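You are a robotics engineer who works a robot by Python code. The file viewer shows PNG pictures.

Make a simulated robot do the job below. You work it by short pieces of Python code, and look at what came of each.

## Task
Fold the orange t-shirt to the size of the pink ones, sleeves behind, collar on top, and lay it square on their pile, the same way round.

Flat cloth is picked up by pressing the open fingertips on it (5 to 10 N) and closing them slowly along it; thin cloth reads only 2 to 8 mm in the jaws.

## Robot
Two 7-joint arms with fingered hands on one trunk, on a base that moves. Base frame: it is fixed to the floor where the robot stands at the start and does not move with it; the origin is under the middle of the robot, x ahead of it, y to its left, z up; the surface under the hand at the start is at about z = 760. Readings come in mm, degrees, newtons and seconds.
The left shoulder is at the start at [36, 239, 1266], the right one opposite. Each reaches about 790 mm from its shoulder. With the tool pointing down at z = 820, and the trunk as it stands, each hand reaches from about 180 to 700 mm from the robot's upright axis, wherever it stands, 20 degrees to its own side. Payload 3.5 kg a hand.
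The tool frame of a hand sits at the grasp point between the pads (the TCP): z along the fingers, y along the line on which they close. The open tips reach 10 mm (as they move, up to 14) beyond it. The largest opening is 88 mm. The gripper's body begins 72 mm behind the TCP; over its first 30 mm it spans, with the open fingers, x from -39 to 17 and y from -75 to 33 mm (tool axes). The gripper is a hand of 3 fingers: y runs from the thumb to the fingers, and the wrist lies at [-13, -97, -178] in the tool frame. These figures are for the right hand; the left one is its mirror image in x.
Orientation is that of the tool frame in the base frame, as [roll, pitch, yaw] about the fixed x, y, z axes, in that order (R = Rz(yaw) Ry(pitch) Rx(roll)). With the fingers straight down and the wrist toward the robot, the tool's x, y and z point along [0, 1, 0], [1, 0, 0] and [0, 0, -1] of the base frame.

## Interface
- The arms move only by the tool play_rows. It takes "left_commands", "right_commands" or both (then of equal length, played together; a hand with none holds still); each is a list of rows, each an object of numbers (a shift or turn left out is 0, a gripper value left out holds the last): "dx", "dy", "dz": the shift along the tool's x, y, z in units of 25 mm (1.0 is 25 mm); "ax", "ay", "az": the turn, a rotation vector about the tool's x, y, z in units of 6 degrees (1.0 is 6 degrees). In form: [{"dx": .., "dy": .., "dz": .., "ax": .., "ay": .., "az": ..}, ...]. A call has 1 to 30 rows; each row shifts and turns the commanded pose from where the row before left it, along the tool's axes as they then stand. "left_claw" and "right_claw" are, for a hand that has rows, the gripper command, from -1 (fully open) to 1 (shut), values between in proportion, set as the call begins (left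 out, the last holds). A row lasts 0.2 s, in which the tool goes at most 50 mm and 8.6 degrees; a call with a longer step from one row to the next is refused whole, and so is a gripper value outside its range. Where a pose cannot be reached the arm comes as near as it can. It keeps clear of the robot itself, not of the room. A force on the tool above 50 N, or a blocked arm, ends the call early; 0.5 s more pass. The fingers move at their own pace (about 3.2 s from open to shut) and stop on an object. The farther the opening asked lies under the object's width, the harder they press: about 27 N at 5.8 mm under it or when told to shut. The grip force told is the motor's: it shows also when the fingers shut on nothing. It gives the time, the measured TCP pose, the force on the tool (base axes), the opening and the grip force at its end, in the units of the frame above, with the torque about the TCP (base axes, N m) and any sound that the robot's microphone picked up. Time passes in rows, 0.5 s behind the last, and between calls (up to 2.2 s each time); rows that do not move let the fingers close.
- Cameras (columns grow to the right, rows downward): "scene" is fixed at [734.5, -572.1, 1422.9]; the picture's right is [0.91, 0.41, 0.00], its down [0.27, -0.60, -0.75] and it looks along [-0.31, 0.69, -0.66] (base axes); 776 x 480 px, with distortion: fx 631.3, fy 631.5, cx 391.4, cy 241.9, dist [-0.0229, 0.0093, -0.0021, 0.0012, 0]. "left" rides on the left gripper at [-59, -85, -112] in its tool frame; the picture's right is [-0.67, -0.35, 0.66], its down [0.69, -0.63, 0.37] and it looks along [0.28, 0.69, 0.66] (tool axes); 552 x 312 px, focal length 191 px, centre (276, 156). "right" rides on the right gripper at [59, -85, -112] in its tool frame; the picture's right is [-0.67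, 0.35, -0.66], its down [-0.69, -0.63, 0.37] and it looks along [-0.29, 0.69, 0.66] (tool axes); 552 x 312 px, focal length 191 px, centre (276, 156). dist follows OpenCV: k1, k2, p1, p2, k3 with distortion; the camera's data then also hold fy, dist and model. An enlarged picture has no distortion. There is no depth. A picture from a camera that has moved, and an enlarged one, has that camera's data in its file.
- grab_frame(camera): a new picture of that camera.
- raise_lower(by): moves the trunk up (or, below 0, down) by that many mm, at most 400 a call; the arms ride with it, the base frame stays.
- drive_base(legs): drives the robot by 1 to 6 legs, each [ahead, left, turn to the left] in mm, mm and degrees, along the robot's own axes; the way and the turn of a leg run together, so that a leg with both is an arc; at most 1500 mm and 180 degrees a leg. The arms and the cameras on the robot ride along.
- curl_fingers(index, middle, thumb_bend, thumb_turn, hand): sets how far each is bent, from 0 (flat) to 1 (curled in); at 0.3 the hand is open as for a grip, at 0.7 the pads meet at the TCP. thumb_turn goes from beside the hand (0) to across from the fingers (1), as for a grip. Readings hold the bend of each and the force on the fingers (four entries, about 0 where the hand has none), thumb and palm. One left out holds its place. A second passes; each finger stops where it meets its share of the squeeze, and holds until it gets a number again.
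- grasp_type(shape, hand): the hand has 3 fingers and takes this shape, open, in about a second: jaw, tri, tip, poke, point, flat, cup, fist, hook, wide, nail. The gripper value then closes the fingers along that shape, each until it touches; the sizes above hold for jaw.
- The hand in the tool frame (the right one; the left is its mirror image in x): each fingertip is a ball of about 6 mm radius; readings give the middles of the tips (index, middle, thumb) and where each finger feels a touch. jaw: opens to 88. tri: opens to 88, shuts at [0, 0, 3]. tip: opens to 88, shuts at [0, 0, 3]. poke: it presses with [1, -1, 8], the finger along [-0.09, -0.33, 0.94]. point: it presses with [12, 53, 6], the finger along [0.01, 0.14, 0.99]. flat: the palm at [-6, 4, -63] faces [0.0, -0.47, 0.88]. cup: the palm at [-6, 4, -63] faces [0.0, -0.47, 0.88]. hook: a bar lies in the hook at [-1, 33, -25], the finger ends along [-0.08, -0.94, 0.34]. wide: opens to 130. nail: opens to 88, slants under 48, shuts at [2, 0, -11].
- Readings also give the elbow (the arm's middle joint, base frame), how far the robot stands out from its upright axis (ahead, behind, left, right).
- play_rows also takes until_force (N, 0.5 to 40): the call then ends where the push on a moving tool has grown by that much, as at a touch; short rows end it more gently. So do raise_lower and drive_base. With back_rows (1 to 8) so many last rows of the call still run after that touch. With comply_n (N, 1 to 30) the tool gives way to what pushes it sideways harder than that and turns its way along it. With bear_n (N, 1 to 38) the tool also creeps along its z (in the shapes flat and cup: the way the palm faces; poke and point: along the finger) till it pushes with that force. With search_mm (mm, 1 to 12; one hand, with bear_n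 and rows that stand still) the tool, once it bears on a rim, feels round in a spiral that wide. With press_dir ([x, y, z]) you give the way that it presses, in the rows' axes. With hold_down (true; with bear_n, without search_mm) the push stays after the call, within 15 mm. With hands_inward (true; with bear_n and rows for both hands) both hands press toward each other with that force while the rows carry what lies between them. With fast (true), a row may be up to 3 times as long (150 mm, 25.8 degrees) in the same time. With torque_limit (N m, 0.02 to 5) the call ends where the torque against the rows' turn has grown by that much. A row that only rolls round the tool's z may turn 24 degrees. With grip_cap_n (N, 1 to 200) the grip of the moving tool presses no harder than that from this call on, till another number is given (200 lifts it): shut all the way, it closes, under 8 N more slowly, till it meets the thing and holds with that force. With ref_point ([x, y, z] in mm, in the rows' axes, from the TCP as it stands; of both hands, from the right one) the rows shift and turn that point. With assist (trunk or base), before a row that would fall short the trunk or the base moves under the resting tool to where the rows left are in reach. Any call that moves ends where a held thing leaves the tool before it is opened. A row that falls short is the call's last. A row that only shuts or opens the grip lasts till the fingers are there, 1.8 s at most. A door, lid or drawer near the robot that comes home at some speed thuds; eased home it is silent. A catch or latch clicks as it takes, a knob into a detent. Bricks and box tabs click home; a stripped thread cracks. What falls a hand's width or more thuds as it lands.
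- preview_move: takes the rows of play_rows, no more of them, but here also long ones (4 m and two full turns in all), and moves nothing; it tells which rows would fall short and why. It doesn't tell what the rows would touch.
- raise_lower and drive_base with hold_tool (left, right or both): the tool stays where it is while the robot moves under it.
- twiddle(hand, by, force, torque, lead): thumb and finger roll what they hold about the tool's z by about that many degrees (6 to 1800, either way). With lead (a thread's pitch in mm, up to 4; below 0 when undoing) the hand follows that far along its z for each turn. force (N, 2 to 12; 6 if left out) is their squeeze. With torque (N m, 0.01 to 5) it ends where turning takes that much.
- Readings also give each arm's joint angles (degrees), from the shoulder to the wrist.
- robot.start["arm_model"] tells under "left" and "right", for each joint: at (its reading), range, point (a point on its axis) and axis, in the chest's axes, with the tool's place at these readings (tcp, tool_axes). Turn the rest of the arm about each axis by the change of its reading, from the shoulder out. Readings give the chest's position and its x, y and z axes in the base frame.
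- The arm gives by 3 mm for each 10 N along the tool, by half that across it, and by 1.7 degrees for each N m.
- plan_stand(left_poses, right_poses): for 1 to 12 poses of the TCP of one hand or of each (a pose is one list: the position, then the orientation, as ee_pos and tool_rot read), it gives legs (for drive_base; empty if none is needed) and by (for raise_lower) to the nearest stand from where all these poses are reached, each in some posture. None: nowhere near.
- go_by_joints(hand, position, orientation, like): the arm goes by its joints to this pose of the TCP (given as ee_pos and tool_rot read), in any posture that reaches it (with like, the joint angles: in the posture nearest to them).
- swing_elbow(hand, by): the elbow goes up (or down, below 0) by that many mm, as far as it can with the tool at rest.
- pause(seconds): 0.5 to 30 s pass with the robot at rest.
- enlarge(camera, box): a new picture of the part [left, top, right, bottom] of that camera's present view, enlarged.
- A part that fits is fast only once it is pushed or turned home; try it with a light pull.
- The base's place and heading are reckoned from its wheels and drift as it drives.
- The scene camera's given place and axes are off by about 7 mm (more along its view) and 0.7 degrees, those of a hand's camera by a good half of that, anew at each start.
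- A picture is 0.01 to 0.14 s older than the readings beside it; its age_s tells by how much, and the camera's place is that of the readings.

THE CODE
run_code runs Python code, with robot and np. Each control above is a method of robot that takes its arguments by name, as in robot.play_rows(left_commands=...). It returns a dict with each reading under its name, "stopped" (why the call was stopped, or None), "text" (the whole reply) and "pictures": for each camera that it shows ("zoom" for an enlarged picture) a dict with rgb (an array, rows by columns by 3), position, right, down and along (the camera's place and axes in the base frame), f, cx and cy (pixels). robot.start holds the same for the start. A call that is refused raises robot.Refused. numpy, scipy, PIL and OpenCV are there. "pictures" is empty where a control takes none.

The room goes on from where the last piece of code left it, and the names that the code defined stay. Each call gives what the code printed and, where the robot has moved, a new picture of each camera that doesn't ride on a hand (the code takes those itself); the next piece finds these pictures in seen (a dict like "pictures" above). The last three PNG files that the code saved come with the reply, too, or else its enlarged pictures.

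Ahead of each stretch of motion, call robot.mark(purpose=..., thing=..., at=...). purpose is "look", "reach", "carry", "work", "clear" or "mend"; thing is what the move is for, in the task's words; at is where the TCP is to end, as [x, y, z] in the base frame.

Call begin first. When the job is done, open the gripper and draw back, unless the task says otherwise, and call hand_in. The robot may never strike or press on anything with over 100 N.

Request:
begin()

```text
The code runs in /workdir/runs/start0.
time_s: 0.0
left_ee_pos: [520.8, 82.5, 1085.0]
left_tool_rot: [-180.0, -0.1, 90.1]
left_contact_force: [0.0, 0.0, 0.0]
left_moment: [0.0, 0.0, 0.0]
left_gripper_width: 87.8
left_grip_force: 0.0
left_shape: jaw
left_bend: [0.3, 0.3, 0.3, 0.97]
left_finger forces: [0.0, 0.0, 0.0, 0.0, 0.0, 0.0]
left_fingertips: [[-5.3, 49.5, 1.9], [9.3, 49.7, 3.3], [0.0, -50.7, 1.3]]
left_joint angles: [45.0, -4.3, -6.9, 103.0, 44.6, -138.4, 69.9]
left_elbow: [245.0, 182.0, 1055.0]
right_ee_pos: [410.2, -223.3, 1053.4]
right_tool_rot: [-180.0, -0.2, 90.1]
right_contact_force: [0.0, 0.0, 0.0]
right_moment: [0.0, 0.0, 0.0]
right_gripper_width: 87.8
right_grip_force: 0.1
right_shape: jaw
right_bend: [0.3, 0.3, 0.3, 0.97]
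right_finger forces: [0.1, 0.1, 0.1, 0.0, 0.0, 0.0]
right_fingertips: [[4.6, 48.6, 2.0], [-8.9, 50.0, 3.7], [0.5, -50.3, 0.8]]
right_joint angles: [24.1, 31.6, -9.3, 134.1, 80.7, -141.8, 89.8]
right_elbow: [166.0, -383.0, 1033.0]
trunk travel left (down, up): [-336.0, 118.0]
robot x, y, heading: [2.9, 0.4, 0.1]
stands out: [580.0, 230.0, 310.0, 450.0]
chest position: [-15.5, -1.0, 1261.1]
chest axes: [[0.9992, 0.0, -0.041], [0.0, 1.0, 0.0008], [0.041, -0.0008, 0.9992]]
at 0 s; pictures: scene
```

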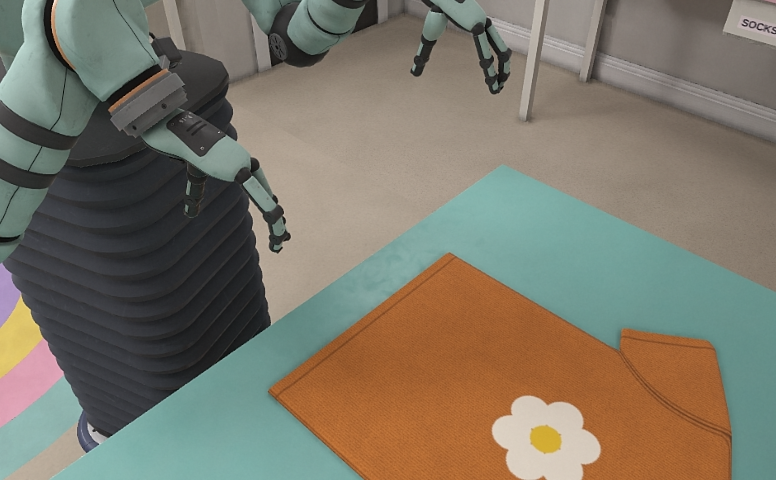

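```python
from PIL import Image
import json
print(robot.start.keys())
for k,v in robot.start.items():
    if k not in ('pictures','text'): print(k, v)
P={}
for c in ['scene','left','right']:
    r=robot.grab_frame(camera=c)
    p=r['pictures'][c]; P[c]=p
    print(c,{k:v for k,v in p.items() if k!='rgb'})
    im=Image.fromarray(p['rgb']); 
    if c!='scene': im=im.resize((1104,624),Image.LANCZOS)
    im.save(f'{c}0.png')
```

```text
dict_keys(['stopped', 'text', 'time_s', 'left_ee_pos', 'left_tool_rot', 'left_contact_force', 'left_moment', 'left_gripper_width', 'left_grip_force', 'left_shape', 'left_bend', 'left_finger forces', 'left_fingertips', 'left_joint angles', 'left_elbow', 'right_ee_pos', 'right_tool_rot', 'right_contact_force', 'right_moment', 'right_gripper_width', 'right_grip_force', 'right_shape', 'right_bend', 'right_finger forces', 'right_fingertips', 'right_joint angles', 'right_elbow', 'trunk travel left (down, up)', 'robot x, y, heading', 'stands out', 'chest position', 'chest axes', 'pictures', 'arm_model'])
stopped None
time_s 0.0
left_ee_pos [520.8, 82.5, 1085.0]
left_tool_rot [-180.0, -0.1, 90.1]
left_contact_force [0.0, 0.0, 0.0]
left_moment [0.0, 0.0, 0.0]
left_gripper_width 87.8
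left_grip_force 0.0
left_shape jaw
left_bend [0.3, 0.3, 0.3, 0.97]
left_finger forces [0.0, 0.0, 0.0, 0.0, 0.0, 0.0]
left_fingertips [[-5.3, 49.5, 1.9], [9.3, 49.7, 3.3], [0.0, -50.7, 1.3]]
left_joint angles [45.0, -4.3, -6.9, 103.0, 44.6, -138.4, 69.9]
left_elbow [245.0, 182.0, 1055.0]
right_ee_pos [410.2, -223.3, 1053.4]
right_tool_rot [-180.0, -0.2, 90.1]
right_contact_force [0.0, 0.0, 0.0]
right_moment [0.0, 0.0, 0.0]
right_gripper_width 87.8
right_grip_force 0.1
right_shape jaw
right_bend [0.3, 0.3, 0.3, 0.97]
right_finger forces [0.1, 0.1, 0.1, 0.0, 0.0, 0.0]
right_fingertips [[4.6, 48.6, 2.0], [-8.9, 50.0, 3.7], [0.5, -50.3, 0.8]]
right_joint angles [24.1, 31.6, -9.3, 134.1, 80.7, -141.8, 89.8]
right_elbow [166.0, -383.0, 1033.0]
trunk travel left (down, up) [-336.0, 118.0]
robot x, y, heading [2.9, 0.4, 0.1]
stands out [580.0, 230.0, 310.0, 450.0]
chest position [-15.5, -1.0, 1261.1]
chest axes [[0.9992, 0.0, -0.041], [0.0, 1.0, 0.0008], [0.041, -0.0008, 0.9992]]
arm_model {'left': {'at': [44.98, -4.33, -6.88, 102.99, 44.64, -138.37, 69.9], 'range': [[-66.0, 170.0], [-23.0, 147.0], [-147.0, 147.0], [2.0, 144.0], [-164.0, 164.0], [-164.0, 164.0], [-172.0, 172.0]], 'point': [[37.2, 174.0, 1.0], [51.3, 239.7, 6.5], [110.8, 225.5, -59.9], [269.1, 183.2, -195.6], [338.2, 151.2, -137.2], [436.2, 96.9, 21.6], [471.2, 96.9, -20.8]], 'axis': [[0.0006, -0.9556, -0.2947], [0.7058, -0.2084, 0.6771], [-0.6592, 0.1567, 0.7354], [-0.342, -0.9335, -0.1077], [-0.5043, 0.279, -0.8172], [-0.9454, -0.2986, -0.1306], [-0.6357, -0.0001, 0.772]], 'slides': [False, False, False, False, False, False, False], 'tcp': [540.7, 84.2, -151.8], 'tool_axes': [[-0.0009, 1.0, -0.0007], [0.9991, 0.0009, 0.0431], [0.0431, -0.0006, -0.9991]]}, 'right': {'at': [24.06, 31.59, -9.33, 134.12, 80.74, -141.77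, 89.84], 'range': [[-66.0, 170.0], [-23.0, 147.0], [-147.0, 147.0], [2.0, 144.0], [-164.0, 164.0], [-164.0, 164.0], [-172.0, 172.0]], 'point': [[37.2, -172.0, 1.3], [45.3, -238.9, 3.0], [81.1, -284.0, -66.6], [191.2, -381.9, -220.1], [252.8, -338.2, -160.9], [327.1, -234.6, -14.2], [362.0, -234.5, -56.7]], 'axis': [[-0.0007, -0.9551, 0.2963], [-0.9123, -0.1208, -0.3914], [0.3965, -0.4996, -0.7701], [0.0467, -0.8269, 0.5605], [0.3821, 0.5332, 0.7548], [0.9864, -0.0014, 0.1644], [0.6357, 0.0017, -0.7719]], 'slides': [False, False, False, False, False, False, False], 'tcp': [431.5, -221.6, -187.7], 'tool_axes': [[-0.0013, 1.0, 0.0012], [0.9991, 0.0012, 0.0431], [0.0431, 0.0012, -0.9991]]}}
scene {'position': array([ 734.5, -572.1, 1422.9]), 'right': array([0.9132, 0.4076, 0.    ]), 'down': array([ 0.2677, -0.5998, -0.754 ]), 'along': array([-0.3073,  0.6886, -0.6568]), 'f': 631.3, 'cx': 391.4, 'cy': 241.9, 'fy': 631.5, 'dist': array([-0.0229,  0.0093, -0.0021,  0.0012,  0.    ]), 'model': 'radial', 'age_s': 0.103}
left {'position': array([ 435.2,   22.1, 1197.4]), 'right': array([-0.3486, -0.6691, -0.6562]), 'down': array([-0.6303,  0.6856, -0.3643]), 'along': array([ 0.6937,  0.2866, -0.6608]), 'f': 191.0, 'cx': 276.0, 'cy': 156.0, 'age_s': 0.127}
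right {'position': array([ 325.5, -165.2, 1166.6]), 'right': array([ 0.3498, -0.6715,  0.6532]), 'down': array([-0.629 , -0.6851, -0.3675]), 'along': array([ 0.6943, -0.2824, -0.6621]), 'f': 191.0, 'cx': 276.0, 'cy': 156.0, 'age_s': 0.133}
at 0 s; pictures: scene0.png, left0.png, right0.png
```

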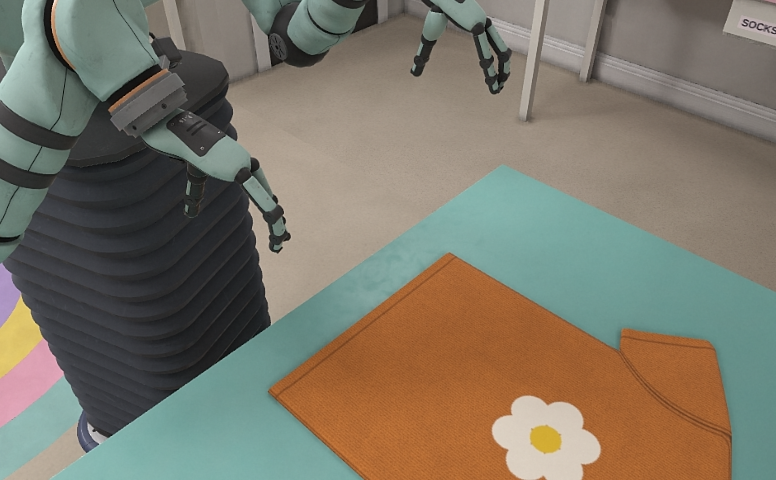

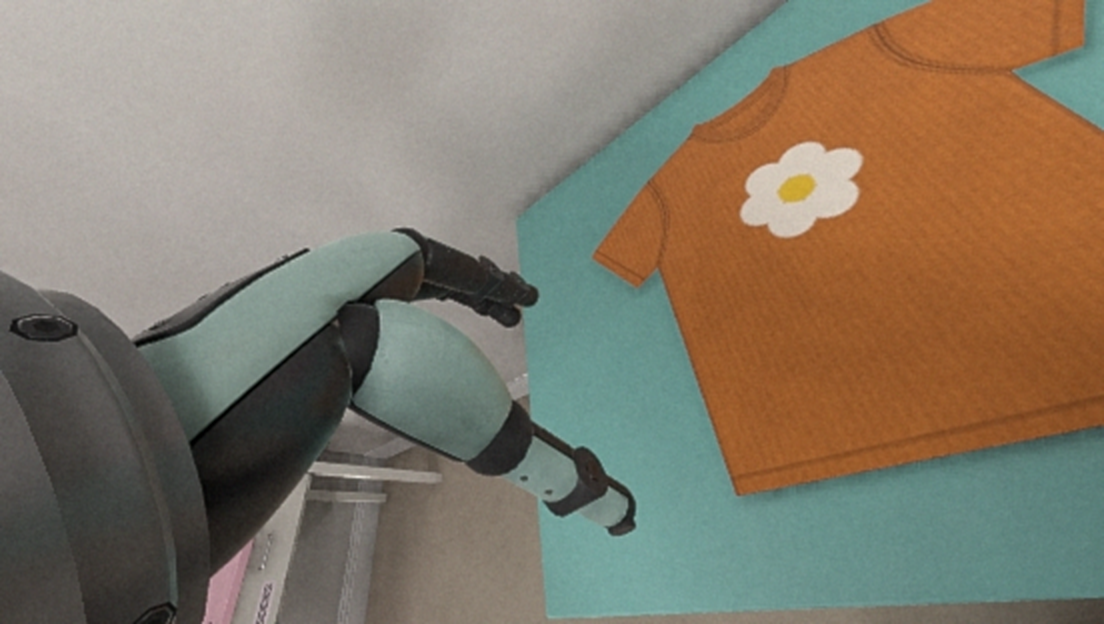

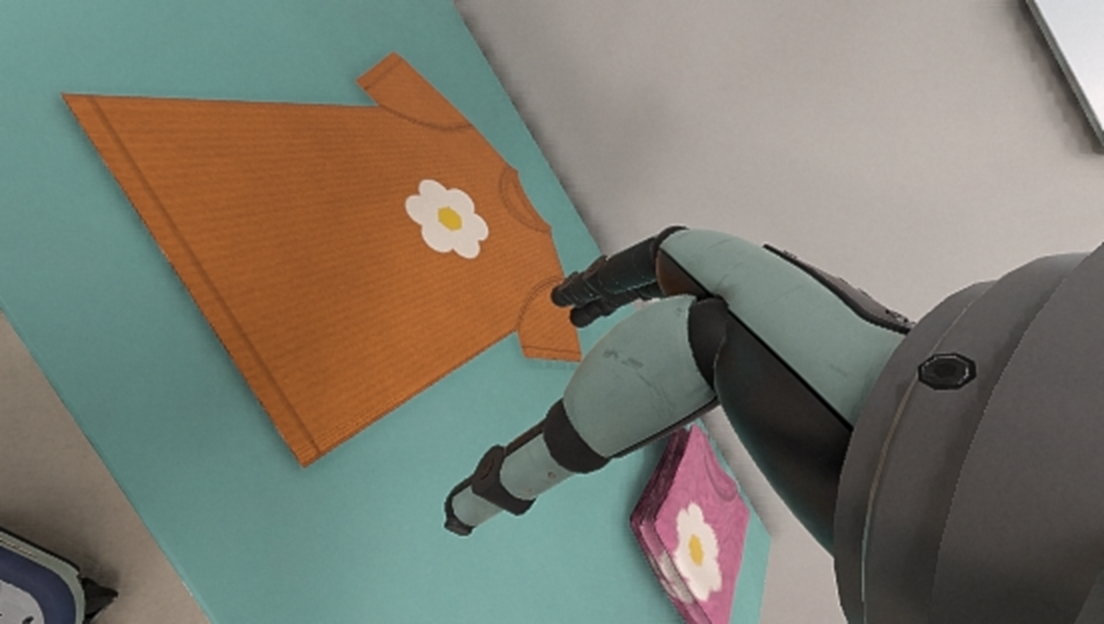

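```python
import cv2
from scipy.spatial.transform import Rotation as Rot
def proj(p,X):
    X=np.asarray(X,float); d=X-p['position']
    x=d@p['right']; y=d@p['down']; z=d@p['along']
    z=np.where(z>1,z,np.nan)
    x=x/z;y=y/z
    if 'dist' in p and p['dist'] is not None:
        k1,k2,p1,p2,k3=p['dist']; r2=x*x+y*y
        f=1+k1*r2+k2*r2*r2+k3*r2**3
        x,y=x*f+2*p1*x*y+p2*(r2+2*x*x), y*f+p1*(r2+2*y*y)+2*p2*x*y
    return np.stack([p['cx']+p['f']*x,p['cy']+p.get('fy',p['f'])*y],-1)
def ray(p,u,v):
    x=(u-p['cx'])/p['f']; y=(v-p['cy'])/p.get('fy',p['f'])
    if 'dist' in p and p['dist'] is not None:
        K=np.array([[p['f'],0,p['cx']],[0,p.get('fy',p['f']),p['cy']],[0,0,1]])
        x,y=cv2.undistortPoints(np.array([[[u,v]]],float),K,np.array(p['dist']))[0,0]
    d=x*p['right']+y*p['down']+p['along']
    return d/np.linalg.norm(d)
def bp(p,u,v,z=760):
    d=ray(p,u,v); t=(z-p['position'][2])/d[2]
    return p['position']+t*d
def ortho(p,xr=(250,1150),yr=(-950,450),z=760,s=1.0,grid=100):
    # picture: up = +x, left = +y
    xs=np.arange(xr[1],xr[0],-1/s); ys=np.arange(yr[1],yr[0],-1/s)
    Xg,Yg=np.meshgrid(xs,ys,indexing='ij')
    uv=proj(p,np.stack([Xg,Yg,np.full_like(Xg,z)],-1))
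    uv=np.nan_to_num(uv,nan=-10).astype(np.float32)
    im=cv2.remap(p['rgb'],uv[...,0],uv[...,1],cv2.INTER_CUBIC).copy()
    if grid:
        ov=im.copy()
        for x in range(int(np.ceil(xr[0]/grid)*grid),int(xr[1])+1,grid):
            r=int(round((xr[1]-x)*s)); cv2.line(ov,(0,r),(im.shape[1],r),(255,255,255),1); cv2.putText(im,str(x),(2,r-2),0,0.4,(255,255,0),1);cv2.putText(ov,str(x),(2,r-2),0,0.4,(255,255,0),1)
        for y in range(int(np.ceil(yr[0]/grid)*grid),int(yr[1])+1,grid):
            c=int(round((yr[1]-y)*s)); cv2.line(ov,(c,0),(c,im.shape[0]),(255,255,255),1); cv2.putText(im,str(y),(c+2,12),0,0.4,(255,255,0),1);cv2.putText(ov,str(y),(c+2,12),0,0.4,(255,255,0),1)
        im=cv2.addWeighted(im,0.65,ov,0.35,0)
    return im
def save(im,n): Image.fromarray(im).save(n)
for c in P: save(ortho(P[c],s=0.9),f'o_{c}.png')
```

```text
at 0 s; pictures: o_scene.png, o_left.png, o_right.png
```

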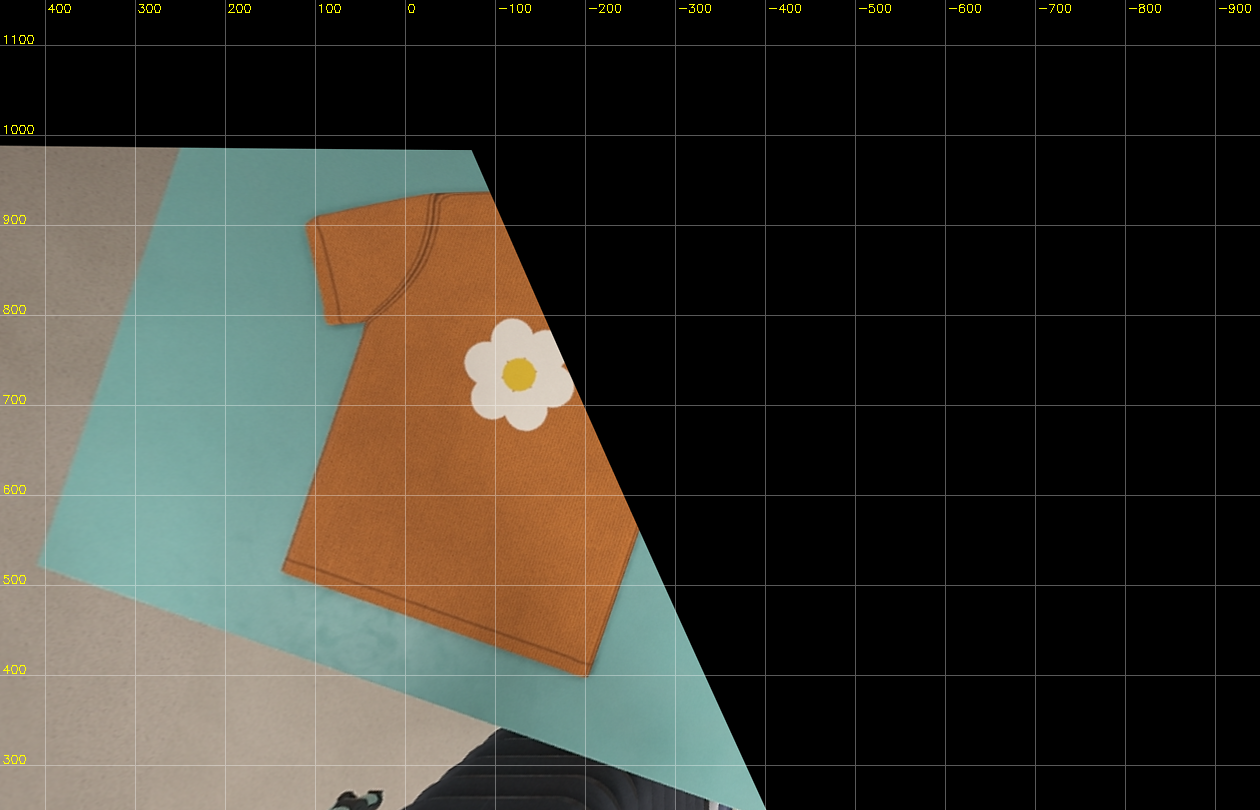

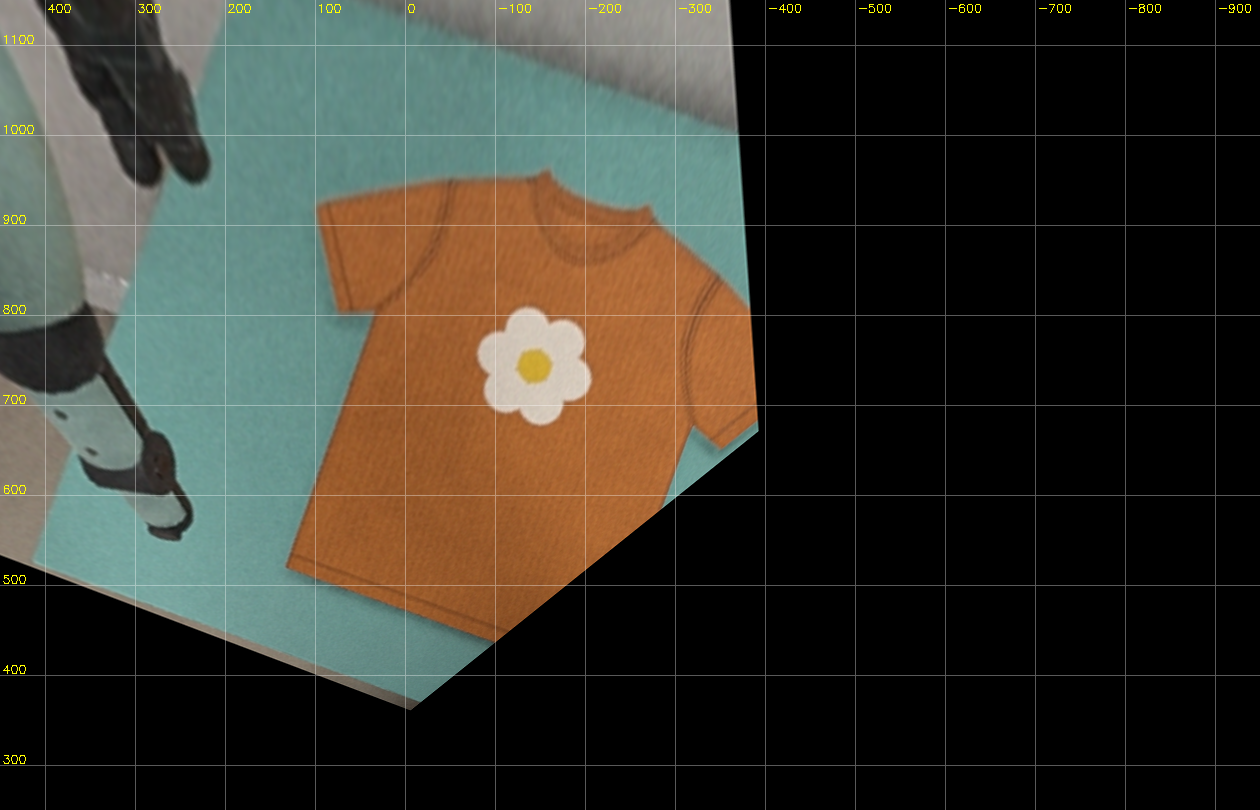

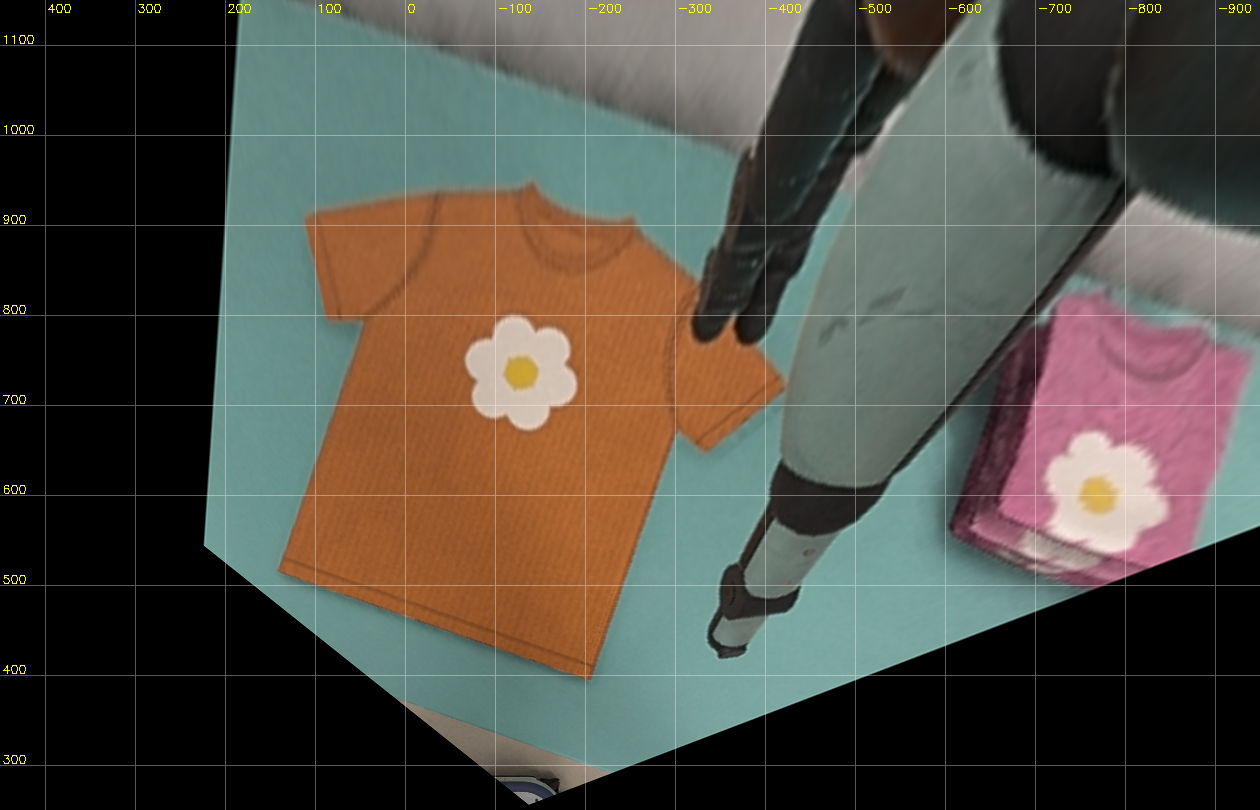

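```python
r=robot.enlarge(camera='right',box=[300,200,412,312]); Zp=r['pictures']['zoom']; print({k:v for k,v in Zp.items() if k!='rgb'},Zp['rgb'].shape); save(Zp['rgb'],'z1.png')
r=robot.enlarge(camera='scene',box=[560,300,776,480]); Z2=r['pictures']['zoom']; save(Z2['rgb'],'z2.png')
r=robot.enlarge(camera='scene',box=[230,230,500,440]); Z3=r['pictures']['zoom']; save(Z3['rgb'],'z3.png')
```

```text
{'position': array([ 325.5, -165.2, 1166.6]), 'right': array([ 0.3498, -0.6715,  0.6532]), 'down': array([-0.629 , -0.6851, -0.3675]), 'along': array([ 0.6943, -0.2824, -0.6621]), 'f': 531.9, 'cx': 53.1, 'cy': -122.6, 'age_s': 0.133} (312, 552, 3)
at 0 s; pictures: z1.png, z2.png, z3.png
```

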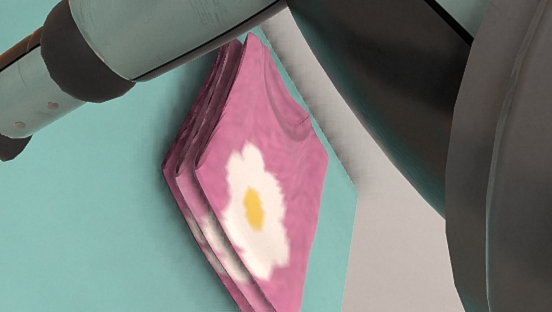

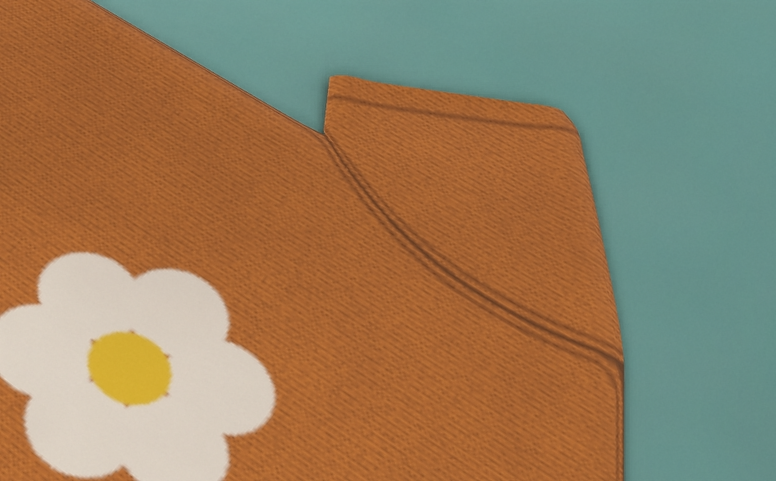

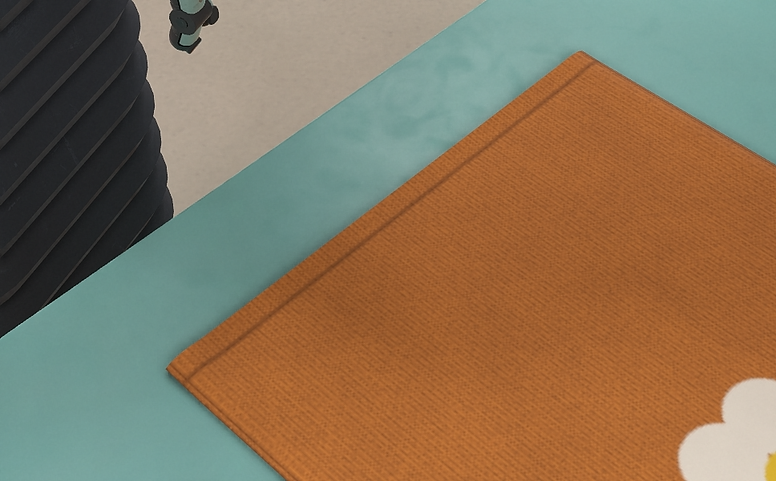

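```python
np.set_printoptions(precision=1,suppress=True,linewidth=160)
S=P['scene']
e=[bp(S,503,166),bp(S,270,325),bp(S,55,477)]
print('table edge',e)
d=e[0]-e[2]; th=-np.degrees(np.arctan2(d[0],d[1])); print('theta',th)
def toT(X,th=th):
    c,s=np.cos(np.radians(th)),np.sin(np.radians(th)); X=np.asarray(X,float)
    return np.array([c*X[0]+s*X[1],-s*X[0]+c*X[1],*X[2:]])
for x in e: print(toT(x))
for n,uv in dict(hemL=(450,253),hemR=(269,391),pitL=(620,349),slvLlo=(622,328),slvLhi=(713,342),shL=(732,432),flower=(546,439)).items():
    print('scene',n,toT(bp(S,*uv,z=764)))
Rr=P['right']
for n,uv in dict(hemL=(62,93),hemR=(305,467),pitL=(377,106),slvLlo=(357,80),slvLhi=(394,52),shL=(475,127),nkL=(517,168),nkR=(551,227),pitR=(517,331),slvRlo=(524,357),slvRhi=(582,361),flower=(448,218),far1=(456,2),far2=(600,250),farR=(772,535),near1=(2,315),near2=(212,622)).items():
    print('right',n,toT(bp(Rr,uv[0]/2-.25,uv[1]/2-.25,z=764)))
L=P['left']
for n,uv in dict(hemL=(738,495),pitL=(660,266),slvLlo=(640,289),slvLhi=(592,258),nkL=(695,126),nkR=(785,66),pitR=(1013,71),slvRlo=(1085,45),flower=(796,188),farL=(516,214),far2=(785,2),nearL=(548,617)).items():
    print('left',n,toT(bp(L,uv[0]/2-.25,uv[1]/2-.25,z=764)))
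for z in (790,800,810,820):
    print(z,[toT(bp(Zp,*uv,z=z)) for uv in [(196,170),(250,33),(329,155),(253,208)]])
print('bottom',toT(bp(Zp,163,167,z=762)))
```

```text
table edge [array([526.1, 402.7, 760. ]), array([ 341.8, -106.8,  760. ]), array([ 242.4, -401.4,  760. ])]
theta -19.431245040691188
[362.1 554.8 760. ]
[357.9  13.  760. ]
[ 362.1 -297.9  760. ]
scene hemL [446.8 297.4 764. ]
scene hemR [447.  -58.5 764. ]
scene pitL [733.4 305.4 764. ]
scene slvLlo [717.2 340.9 764. ]
scene slvLhi [819.2 402.5 764. ]
scene shL [892.4 281.8 764. ]
scene flower [736.4 122.8 764. ]
right hemL [439.4 302.1 764. ]
right hemR [441.  -62.6 764. ]
right pitL [726.8 302.9 764. ]
right slvLlo [720.3 343.1 764. ]
right slvLhi [815.1 402.2 764. ]
right shL [893.7 269.3 764. ]
right nkL [938.1 184.4 764. ]
right nkR [934.5  61.8 764. ]
right pitR [731.4 -63.1 764. ]
right slvRlo [717.1 -99.  764. ]
right slvRhi [ 817.6 -159.9  764. ]
right flower [731.1 123.  764. ]
right far1 [1052.1  554.8  764. ]
right far2 [1040.1  -16.3  764. ]
right farR [1048.3 -715.2  764. ]
right near1 [349.1 129.  764. ]
right near2 [ 351.4 -117.4  764. ]
left hemL [446. 296. 764.]
left pitL [743.4 294.2 764. ]
left slvLlo [724.6 332.2 764. ]
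left slvLhi [829.1 397.1 764. ]
left nkL [951.4 171.1 764. ]
left nkR [941.4  41.9 764. ]
left pitR [740.4 -74.1 764. ]
left slvRlo [ 727.  -112.1  764. ]
left flower [745.7 112.6 764. ]
left farL [1074.5  560.9  764. ]
left far2 [1062.6   -9.5  764. ]
left nearL [359.2 559.8 764. ]
790 [array([ 742.7, -400. ,  790. ]), array([ 966. , -387.8,  790. ]), array([ 979.8, -595.8,  790. ]), array([ 787.9, -491.9,  790. ])]
800 [array([ 732.6, -390.7,  800. ]), array([ 950. , -378.7,  800. ]), array([ 963.4, -581.2,  800. ]), array([ 776.6, -480.1,  800. ])]
810 [array([ 722.5, -381.3,  810. ]), array([ 933.9, -369.7,  810. ]), array([ 947. , -566.6,  810. ]), array([ 765.3, -468.3,  810. ])]
820 [array([ 712.4, -371.9,  820. ]), array([ 917.9, -360.7,  820. ]), array([ 930.6, -552.1,  820. ]), array([ 754. , -456.5,  820. ])]
bottom [ 731.4 -385.7  762. ]
at 0 s; pictures: none, as the robot has not moved
```

```python
TH=-19.4
def toB(X,th=TH):
    c,s=np.cos(np.radians(th)),np.sin(np.radians(th)); X=np.asarray(X,float)
    return np.array([c*X[0]-s*X[1],s*X[0]+c*X[1],*X[2:]])
def toT(X,th=TH): return toB(X,-th)
# skirt radius from silhouette
for uv in [(228,100),(240,170),(255,240),(268,310),(3,262),(40,340),(80,410)]:
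    d=ray(S,*uv); o=S['position']; t=-(o[:2]@d[:2])/(d[:2]@d[:2]); q=o+t*d
    print(uv,q,np.hypot(*q[:2]))
for z in (50,150,250): print('base',toT(bp(Rr,117/2,595/2,z=z)),toT(bp(Rr,75/2,570/2,z=z)))
for x in (600,700,750,800,850,900,950):
    r=robot.plan_stand(left_poses=[[x,150,768,180,0,90]],right_poses=[[x,-150,768,180,0,90]])
    print(x,r['text'])
```

```text
(228, 100) [147.8 124.5 950.1] 193.21364198094116
(240, 170) [146.2 123.6 820.1] 191.44239429371706
(255, 240) [148.9 125.1 665. ] 194.4698282265314
(268, 310) [148.5 124.9 476.7] 194.02281889512446
(3, 262) [ -85.7 -178.5  777.3] 197.97085553496416
(40, 340) [ -87.5 -186.5  603.9] 205.9944283724716
(80, 410) [ -87.4 -186.   398.8] 205.49885998921448
base [ 260.8 -101.1   50. ] [239.7 -26.7  50. ]
base [269.8 -96.4 150. ] [250.7 -28.6 150. ]
base [278.9 -91.6 250. ] [261.6 -30.4 250. ]
600 legs: []
by: -200.0
700 legs: []
by: -300.0
750 legs: [[75.0, 0.0, 0.0]]
by: -300.0
800 legs: [[150.0, 0.0, 0.0]]
by: -200.0
850 legs: [[150.0, 0.0, 0.0]]
by: -300.0
900 legs: [[300.0, 150.0, 0.0], [0.0, 0.0, -15.0]]
by: -200.0
950 legs: [[300.0, 150.0, 0.0], [0.0, 0.0, -15.0]]
by: -200.0
at 0 s; pictures: scene
```

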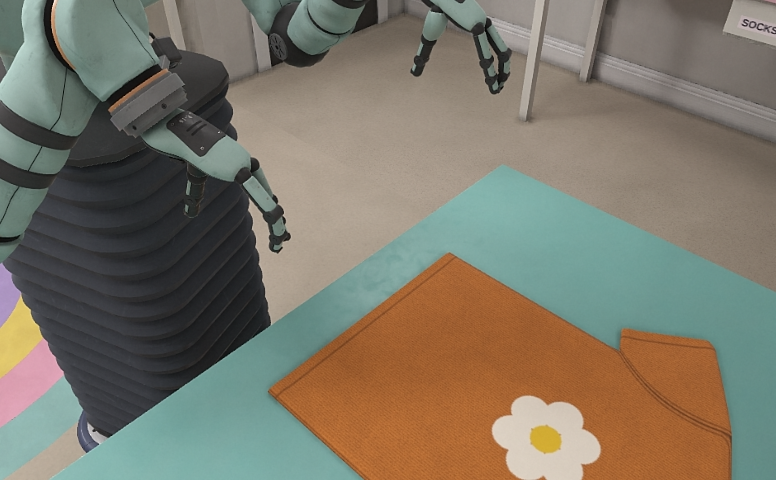

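```python
import time
R0=np.array([[0,1,0],[1,0,0],[0,0,-1.]]).T   # columns: tool x,y,z
def rpy(R): return Rot.from_matrix(R).as_euler('xyz',degrees=True)
def Rm(e): return Rot.from_euler('xyz',e,degrees=True).as_matrix()
def Rz(a): return Rot.from_euler('z',a,degrees=True).as_matrix()
def Ry(a): return Rot.from_euler('y',a,degrees=True).as_matrix()
def Rx(a): return Rot.from_euler('x',a,degrees=True).as_matrix()
t0=time.time()
for z,tilt in [(768,0),(815,0),(815,25),(815,45),(1050,60),(1250,30)]:
    lo,hi=600,950;by=None
    while hi-lo>12:
        m=(lo+hi)/2
        r=robot.plan_stand(left_poses=[[m,100,z,*rpy(Ry(-tilt)@R0)]])
        if r.get('legs')==[]: lo=m;by=r['by']
        else: hi=m
    print(z,tilt,lo,by,time.time()-t0)
r=robot.preview_move(left_commands=[{'dy':6,'dz':12}])
print(r['text']); print([k for k in r])
```

```text
768 0 698.4375 -300.0 0.9467215538024902
815 0 698.4375 -300.0 1.814378023147583
815 25 764.0625 -300.0 2.624070405960083
815 45 796.875 -300.0 3.6295177936553955
1050 60 753.125 -200.0 4.444323778152466
1250 30 654.6875 0.0 5.204518556594849
left hand would fall short: row 1 (row 1: the arm is stretched; short by 49.0 mm and 0.0 degrees; the last pose is in reach with the trunk moved by -150.0 mm; with assist the robot looks for a place from which the rows are in reach)
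left fingertips at the last pose, as now bent (base frame): [[719.0, 79.0, 785.0], [720.0, 93.0, 784.0], [620.0, 84.0, 786.0]]
['stopped', 'text', 'left hand would fall short', 'left fingertips at the last pose, as now bent (base frame)', 'pictures']
at 0 s; pictures: scene
```

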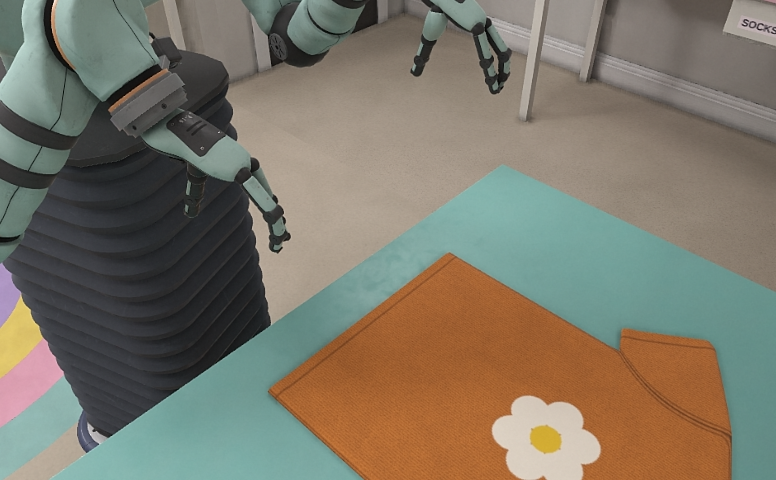

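```python
from scipy.optimize import least_squares
AM=robot.start['arm_model']
def rodr(a,t):
    K=np.array([[0,-a[2],a[1]],[a[2],0,-a[0]],[-a[1],a[0],0]])
    return np.eye(3)+np.sin(t)*K+(1-np.cos(t))*K@K
MOD={h:dict(at=np.array(m['at']),rg=np.array(m['range']),pt=np.array(m['point']),ax=np.array(m['axis'])/np.linalg.norm(m['axis'],axis=1)[:,None],tcp=np.array(m['tcp']),R=Rot.from_matrix(np.array(m['tool_axes']).T).as_matrix()) for h,m in AM.items()}
def fk(h,q):
    m=MOD[h]; R=np.eye(3); t=np.zeros(3); pts=[]
    for i in range(7):
        pts.append(R@m['pt'][i]+t)
        Ri=rodr(m['ax'][i],np.radians(q[i]-m['at'][i])); ti=m['pt'][i]-Ri@m['pt'][i]
        t=R@ti+t; R=R@Ri
    return R@m['tcp']+t,R@m['R'],np.array(pts)
CH_R=np.array(robot.start['chest axes']).T; CH_P=np.array(robot.start['chest position'])-np.array([2.9,0.4,0])
def chest(st):   # st=(u,v,heading,dz) in table frame
    Rb=Rz(st[2]); return Rb@CH_P+np.array([st[0],st[1],st[3]]),Rb@CH_R
def ik(h,p,R,st,q0=None,wq=0.02,elb=None):
    cp,cR=chest(st); pl=cR.T@(np.asarray(p,float)-cp); Rl=cR.T@R; m=MOD[h]
    q0=m['at'] if q0 is None else np.asarray(q0,float)
    def f(q):
        a,b,pts=fk(h,q)
        r=[a-pl,200*Rot.from_matrix(b@Rl.T).as_rotvec(),wq*(q-q0)]
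        if elb is not None: r.append([0.02*((cR@pts[3]+cp)[2]-elb)])
        return np.concatenate(r)
    s=least_squares(f,np.clip(q0,m['rg'][:,0]+2.1,m['rg'][:,1]-2.1),bounds=(m['rg'][:,0]+2,m['rg'][:,1]-2),max_nfev=60)
    a,b,pts=fk(h,s.x)
    return s.x,np.linalg.norm(a-pl),np.degrees(Rot.from_matrix(b@Rl.T).magnitude()),pts@cR.T+cp
for z,tilt,dz in [(768,0,-300),(768,0,-200),(768,0,-150),(815,25,-300),(815,45,-300),(1050,60,-200),(1250,30,0)]:
    q=None
    for x in range(500,900,10):
        q,e,a,pts=ik('left',[x,100,z],Ry(-tilt)@R0,(0,0,0,dz),q)
        if e>1.5: break
        last=(x,q.copy(),pts[3])
    print(z,tilt,dz,last)
print('rack post',toT(bp(S,526,121,z=0)),toT(bp(S,585,80,z=0)))
```

```text
768 0 -300 (710, array([ 82.5,   7.8, -13.9,  21.2,  37.4, -72.2,  39.7]), array([335. , 184.6, 938.3]))
768 0 -200 (700, array([ 78.1,   4.6, -21.6,  11.2,  36. , -54.3,  35.9]), array([ 327.3,  172.5, 1008.8]))
768 0 -150 (680, array([ 67.6,   5.3, -23.3,  23.7,  31.9, -56.6,  41.5]), array([ 313.7,  192.1, 1006.1]))
815 25 -300 (770, array([ 79. ,  11.3, -27.1,  29.2,  24.2, -48. ,  47.2]), array([334.7, 202.8, 920.5]))
815 45 -300 (800, array([ 79.7,   9.2, -45. ,  17.3, -17.6, -23. ,  89.8]), array([331.2, 185.7, 914.7]))
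1050 60 -200 (820, array([ 89.8,  10.2, -51.3,  11.5, -39.5, -21.5, 117.1]), array([ 335.4,  172.6, 1066.4]))
1250 30 0 (780, array([ 91.4,  12.9, -21.1,  25.1,  27.2, -52.6,  41.9]), array([ 338.9,  192.6, 1290.9]))
rack post [-367.2 1884.7    0. ] [-380.8 2408.8    0. ]
at 0 s; pictures: none, as the robot has not moved
```

```python
from scipy.spatial.transform import Slerp
ST=dict(robot.start)
def upd(r):
    for k,v in r.items():
        if k not in('pictures',): ST[k]=v
    return r
RT=Rz(TH)   # table -> base
def pose(h):  # measured pose in the table frame
    return toT(ST[h+'_ee_pos']),RT.T@Rm(ST[h+'_tool_rot'])
def stand():
    x,y,a=ST['robot x, y, heading']; p=toT([x,y]); return (p[0],p[1],a-TH,ST['chest position'][2]-1261.1)
def rows_from(p0,R0_,poses):
    out=[];p,R=np.array(p0,float),R0_
    for q,Q in poses:
        d=R.T@(np.asarray(q,float)-p)/25; w=np.degrees(Rot.from_matrix(R.T@Q).as_rotvec())/6
        out.append(dict(dx=float(d[0]),dy=float(d[1]),dz=float(d[2]),ax=float(w[0]),ay=float(w[1]),az=float(w[2])))
        p,R=np.asarray(q,float),Q
    return out
def lin(a,b,n,ease=False):
    s=np.arange(1,n+1)/n
    if ease: s=0.5*s+0.5*(3*s*s-2*s**3)
    sl=Slerp([0,1],Rot.from_matrix([a[1],b[1]]))
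    return [(np.asarray(a[0],float)*(1-t)+np.asarray(b[0],float)*t,sl(min(t,1)).as_matrix()) for t in s]
for x,z,t in [(700,1250,30),(760,1250,30),(740,1150,60),(780,1250,60),(800,1250,45)]:
    tgt=(toT([x,100,z]),RT.T@Ry(-t)@R0)
    r=robot.preview_move(left_commands=rows_from(*pose('left'),lin(pose('left'),tgt,10)))
    print(x,z,t,r['left hand would fall short'])
print(stand())
```

```text
Traceback (most recent call last):
  File "code8", line 28, in <module>
    print(x,z,t,r['left hand would fall short'])
                ~^^^^^^^^^^^^^^^^^^^^^^^^^^^^^^
KeyError: 'left hand would fall short'
at 0 s; pictures: scene
```

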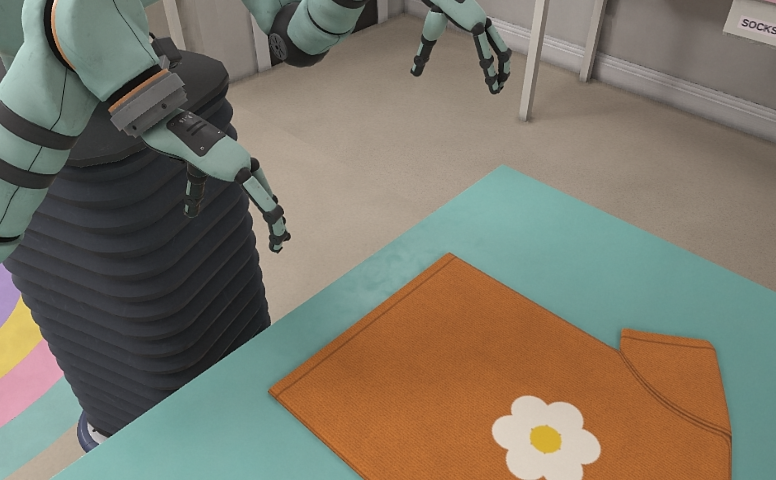

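```python
for x,z,t in [(700,1250,30),(760,1250,30),(740,1150,60),(780,1250,60),(810,1250,60),(800,1250,45)]:
    tgt=(toT([x,100,z]),RT.T@Ry(-t)@R0)
    r=robot.preview_move(left_commands=rows_from(*pose('left'),lin(pose('left'),tgt,10)))
    print(x,z,t,r['text'].split('\n')[0])
print(stand())
```

```text
700 1250 30 every row is in reach
760 1250 30 every row is in reach
740 1150 60 every row is in reach
780 1250 60 every row is in reach
810 1250 60 every row is in reach
800 1250 45 every row is in reach
(np.float64(2.602481255294561), np.float64(1.34055634564178), 19.5, 0.0)
at 0 s; pictures: scene
```

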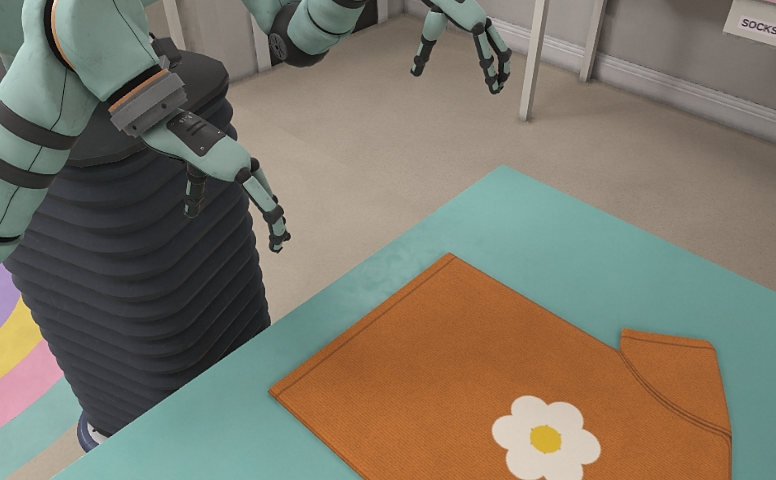

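```python
r=robot.enlarge(camera='scene',box=[250,350,380,430]); save(r['pictures']['zoom']['rgb'],'z1.png')
r=robot.enlarge(camera='left',box=[320,20,420,85]); save(cv2.resize(r['pictures']['zoom']['rgb'],None,fx=2,fy=2,interpolation=cv2.INTER_CUBIC),'z2.png')
r=robot.enlarge(camera='right',box=[100,190,192,242]); save(cv2.resize(r['pictures']['zoom']['rgb'],None,fx=2,fy=2,interpolation=cv2.INTER_CUBIC),'z3.png')
```

```text
at 0 s; pictures: z1.png, z2.png, z3.png
```

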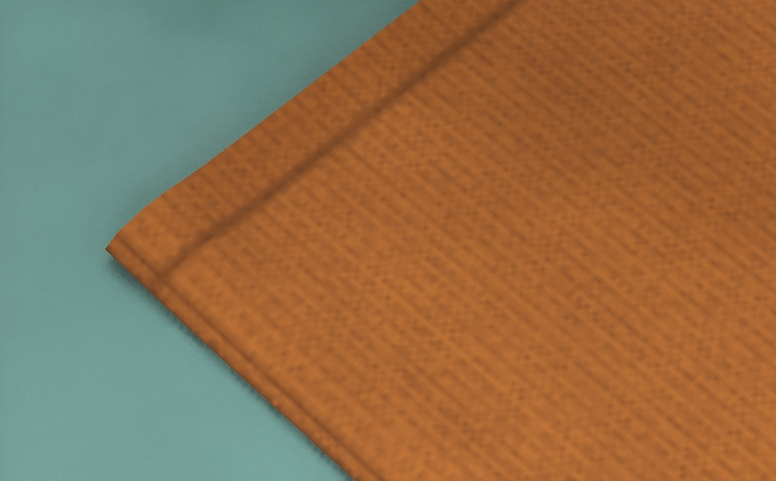

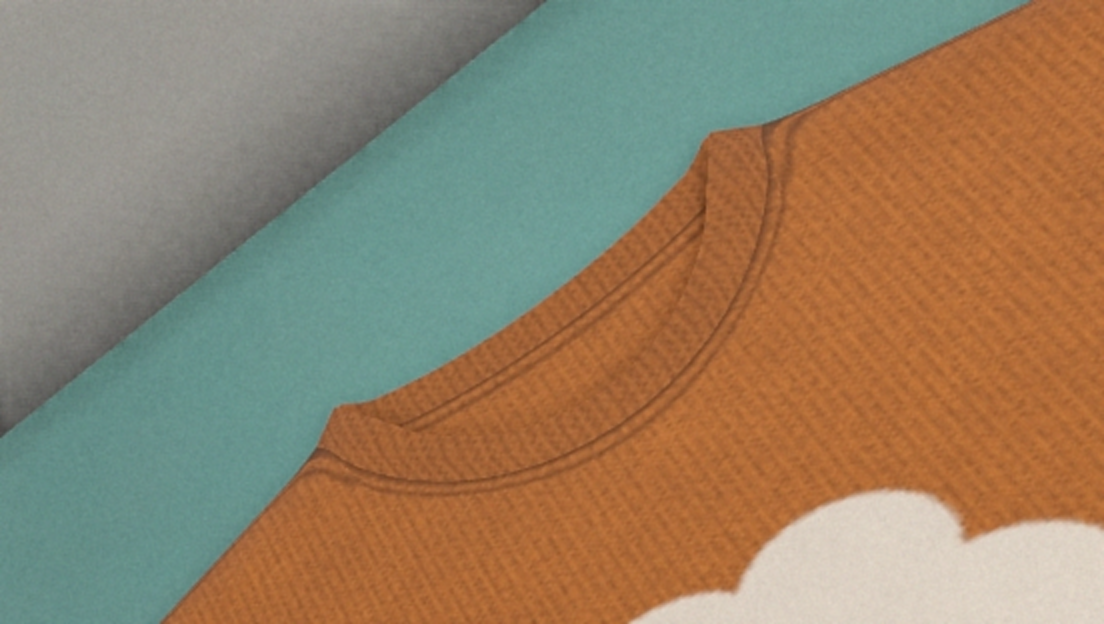

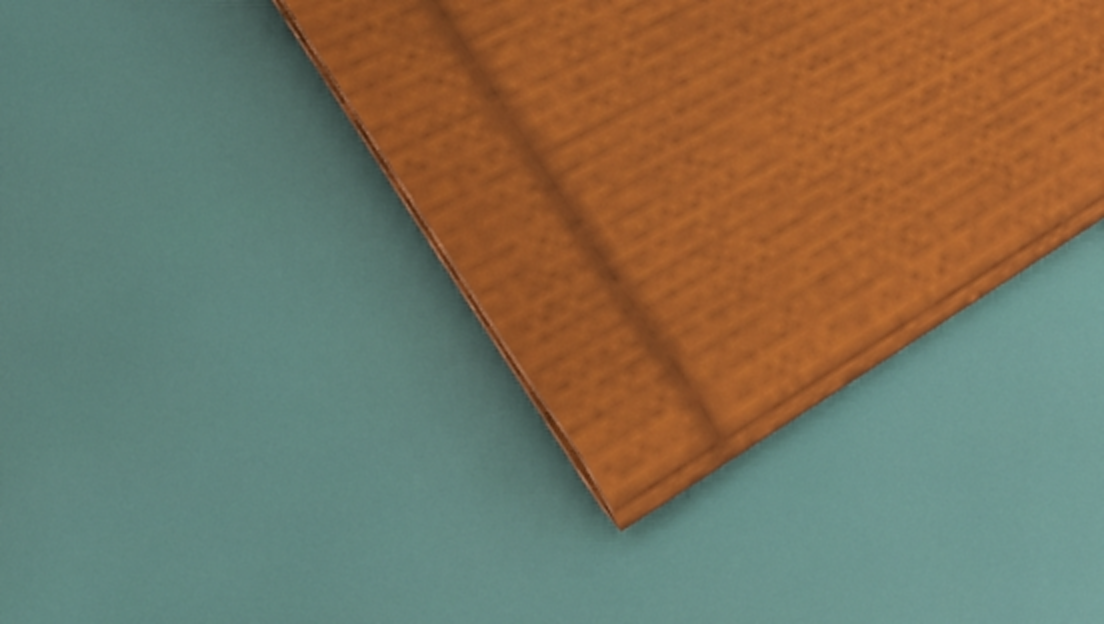

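```python
r=robot.enlarge(camera='scene',box=[0,0,340,260]); Zc=r['pictures']['zoom']; save(Zc['rgb'],'z1.png')
r=robot.enlarge(camera='scene',box=[0,220,340,480]); save(r['pictures']['zoom']['rgb'],'z2.png')
im=ortho(S,xr=(-300,400),yr=(-400,400),z=955,s=1.0)
cv2.circle(im,(400,397),195,(255,0,0),1)
save(im,'z3.png')
```

```text
at 0 s; pictures: z1.png, z2.png, z3.png
```

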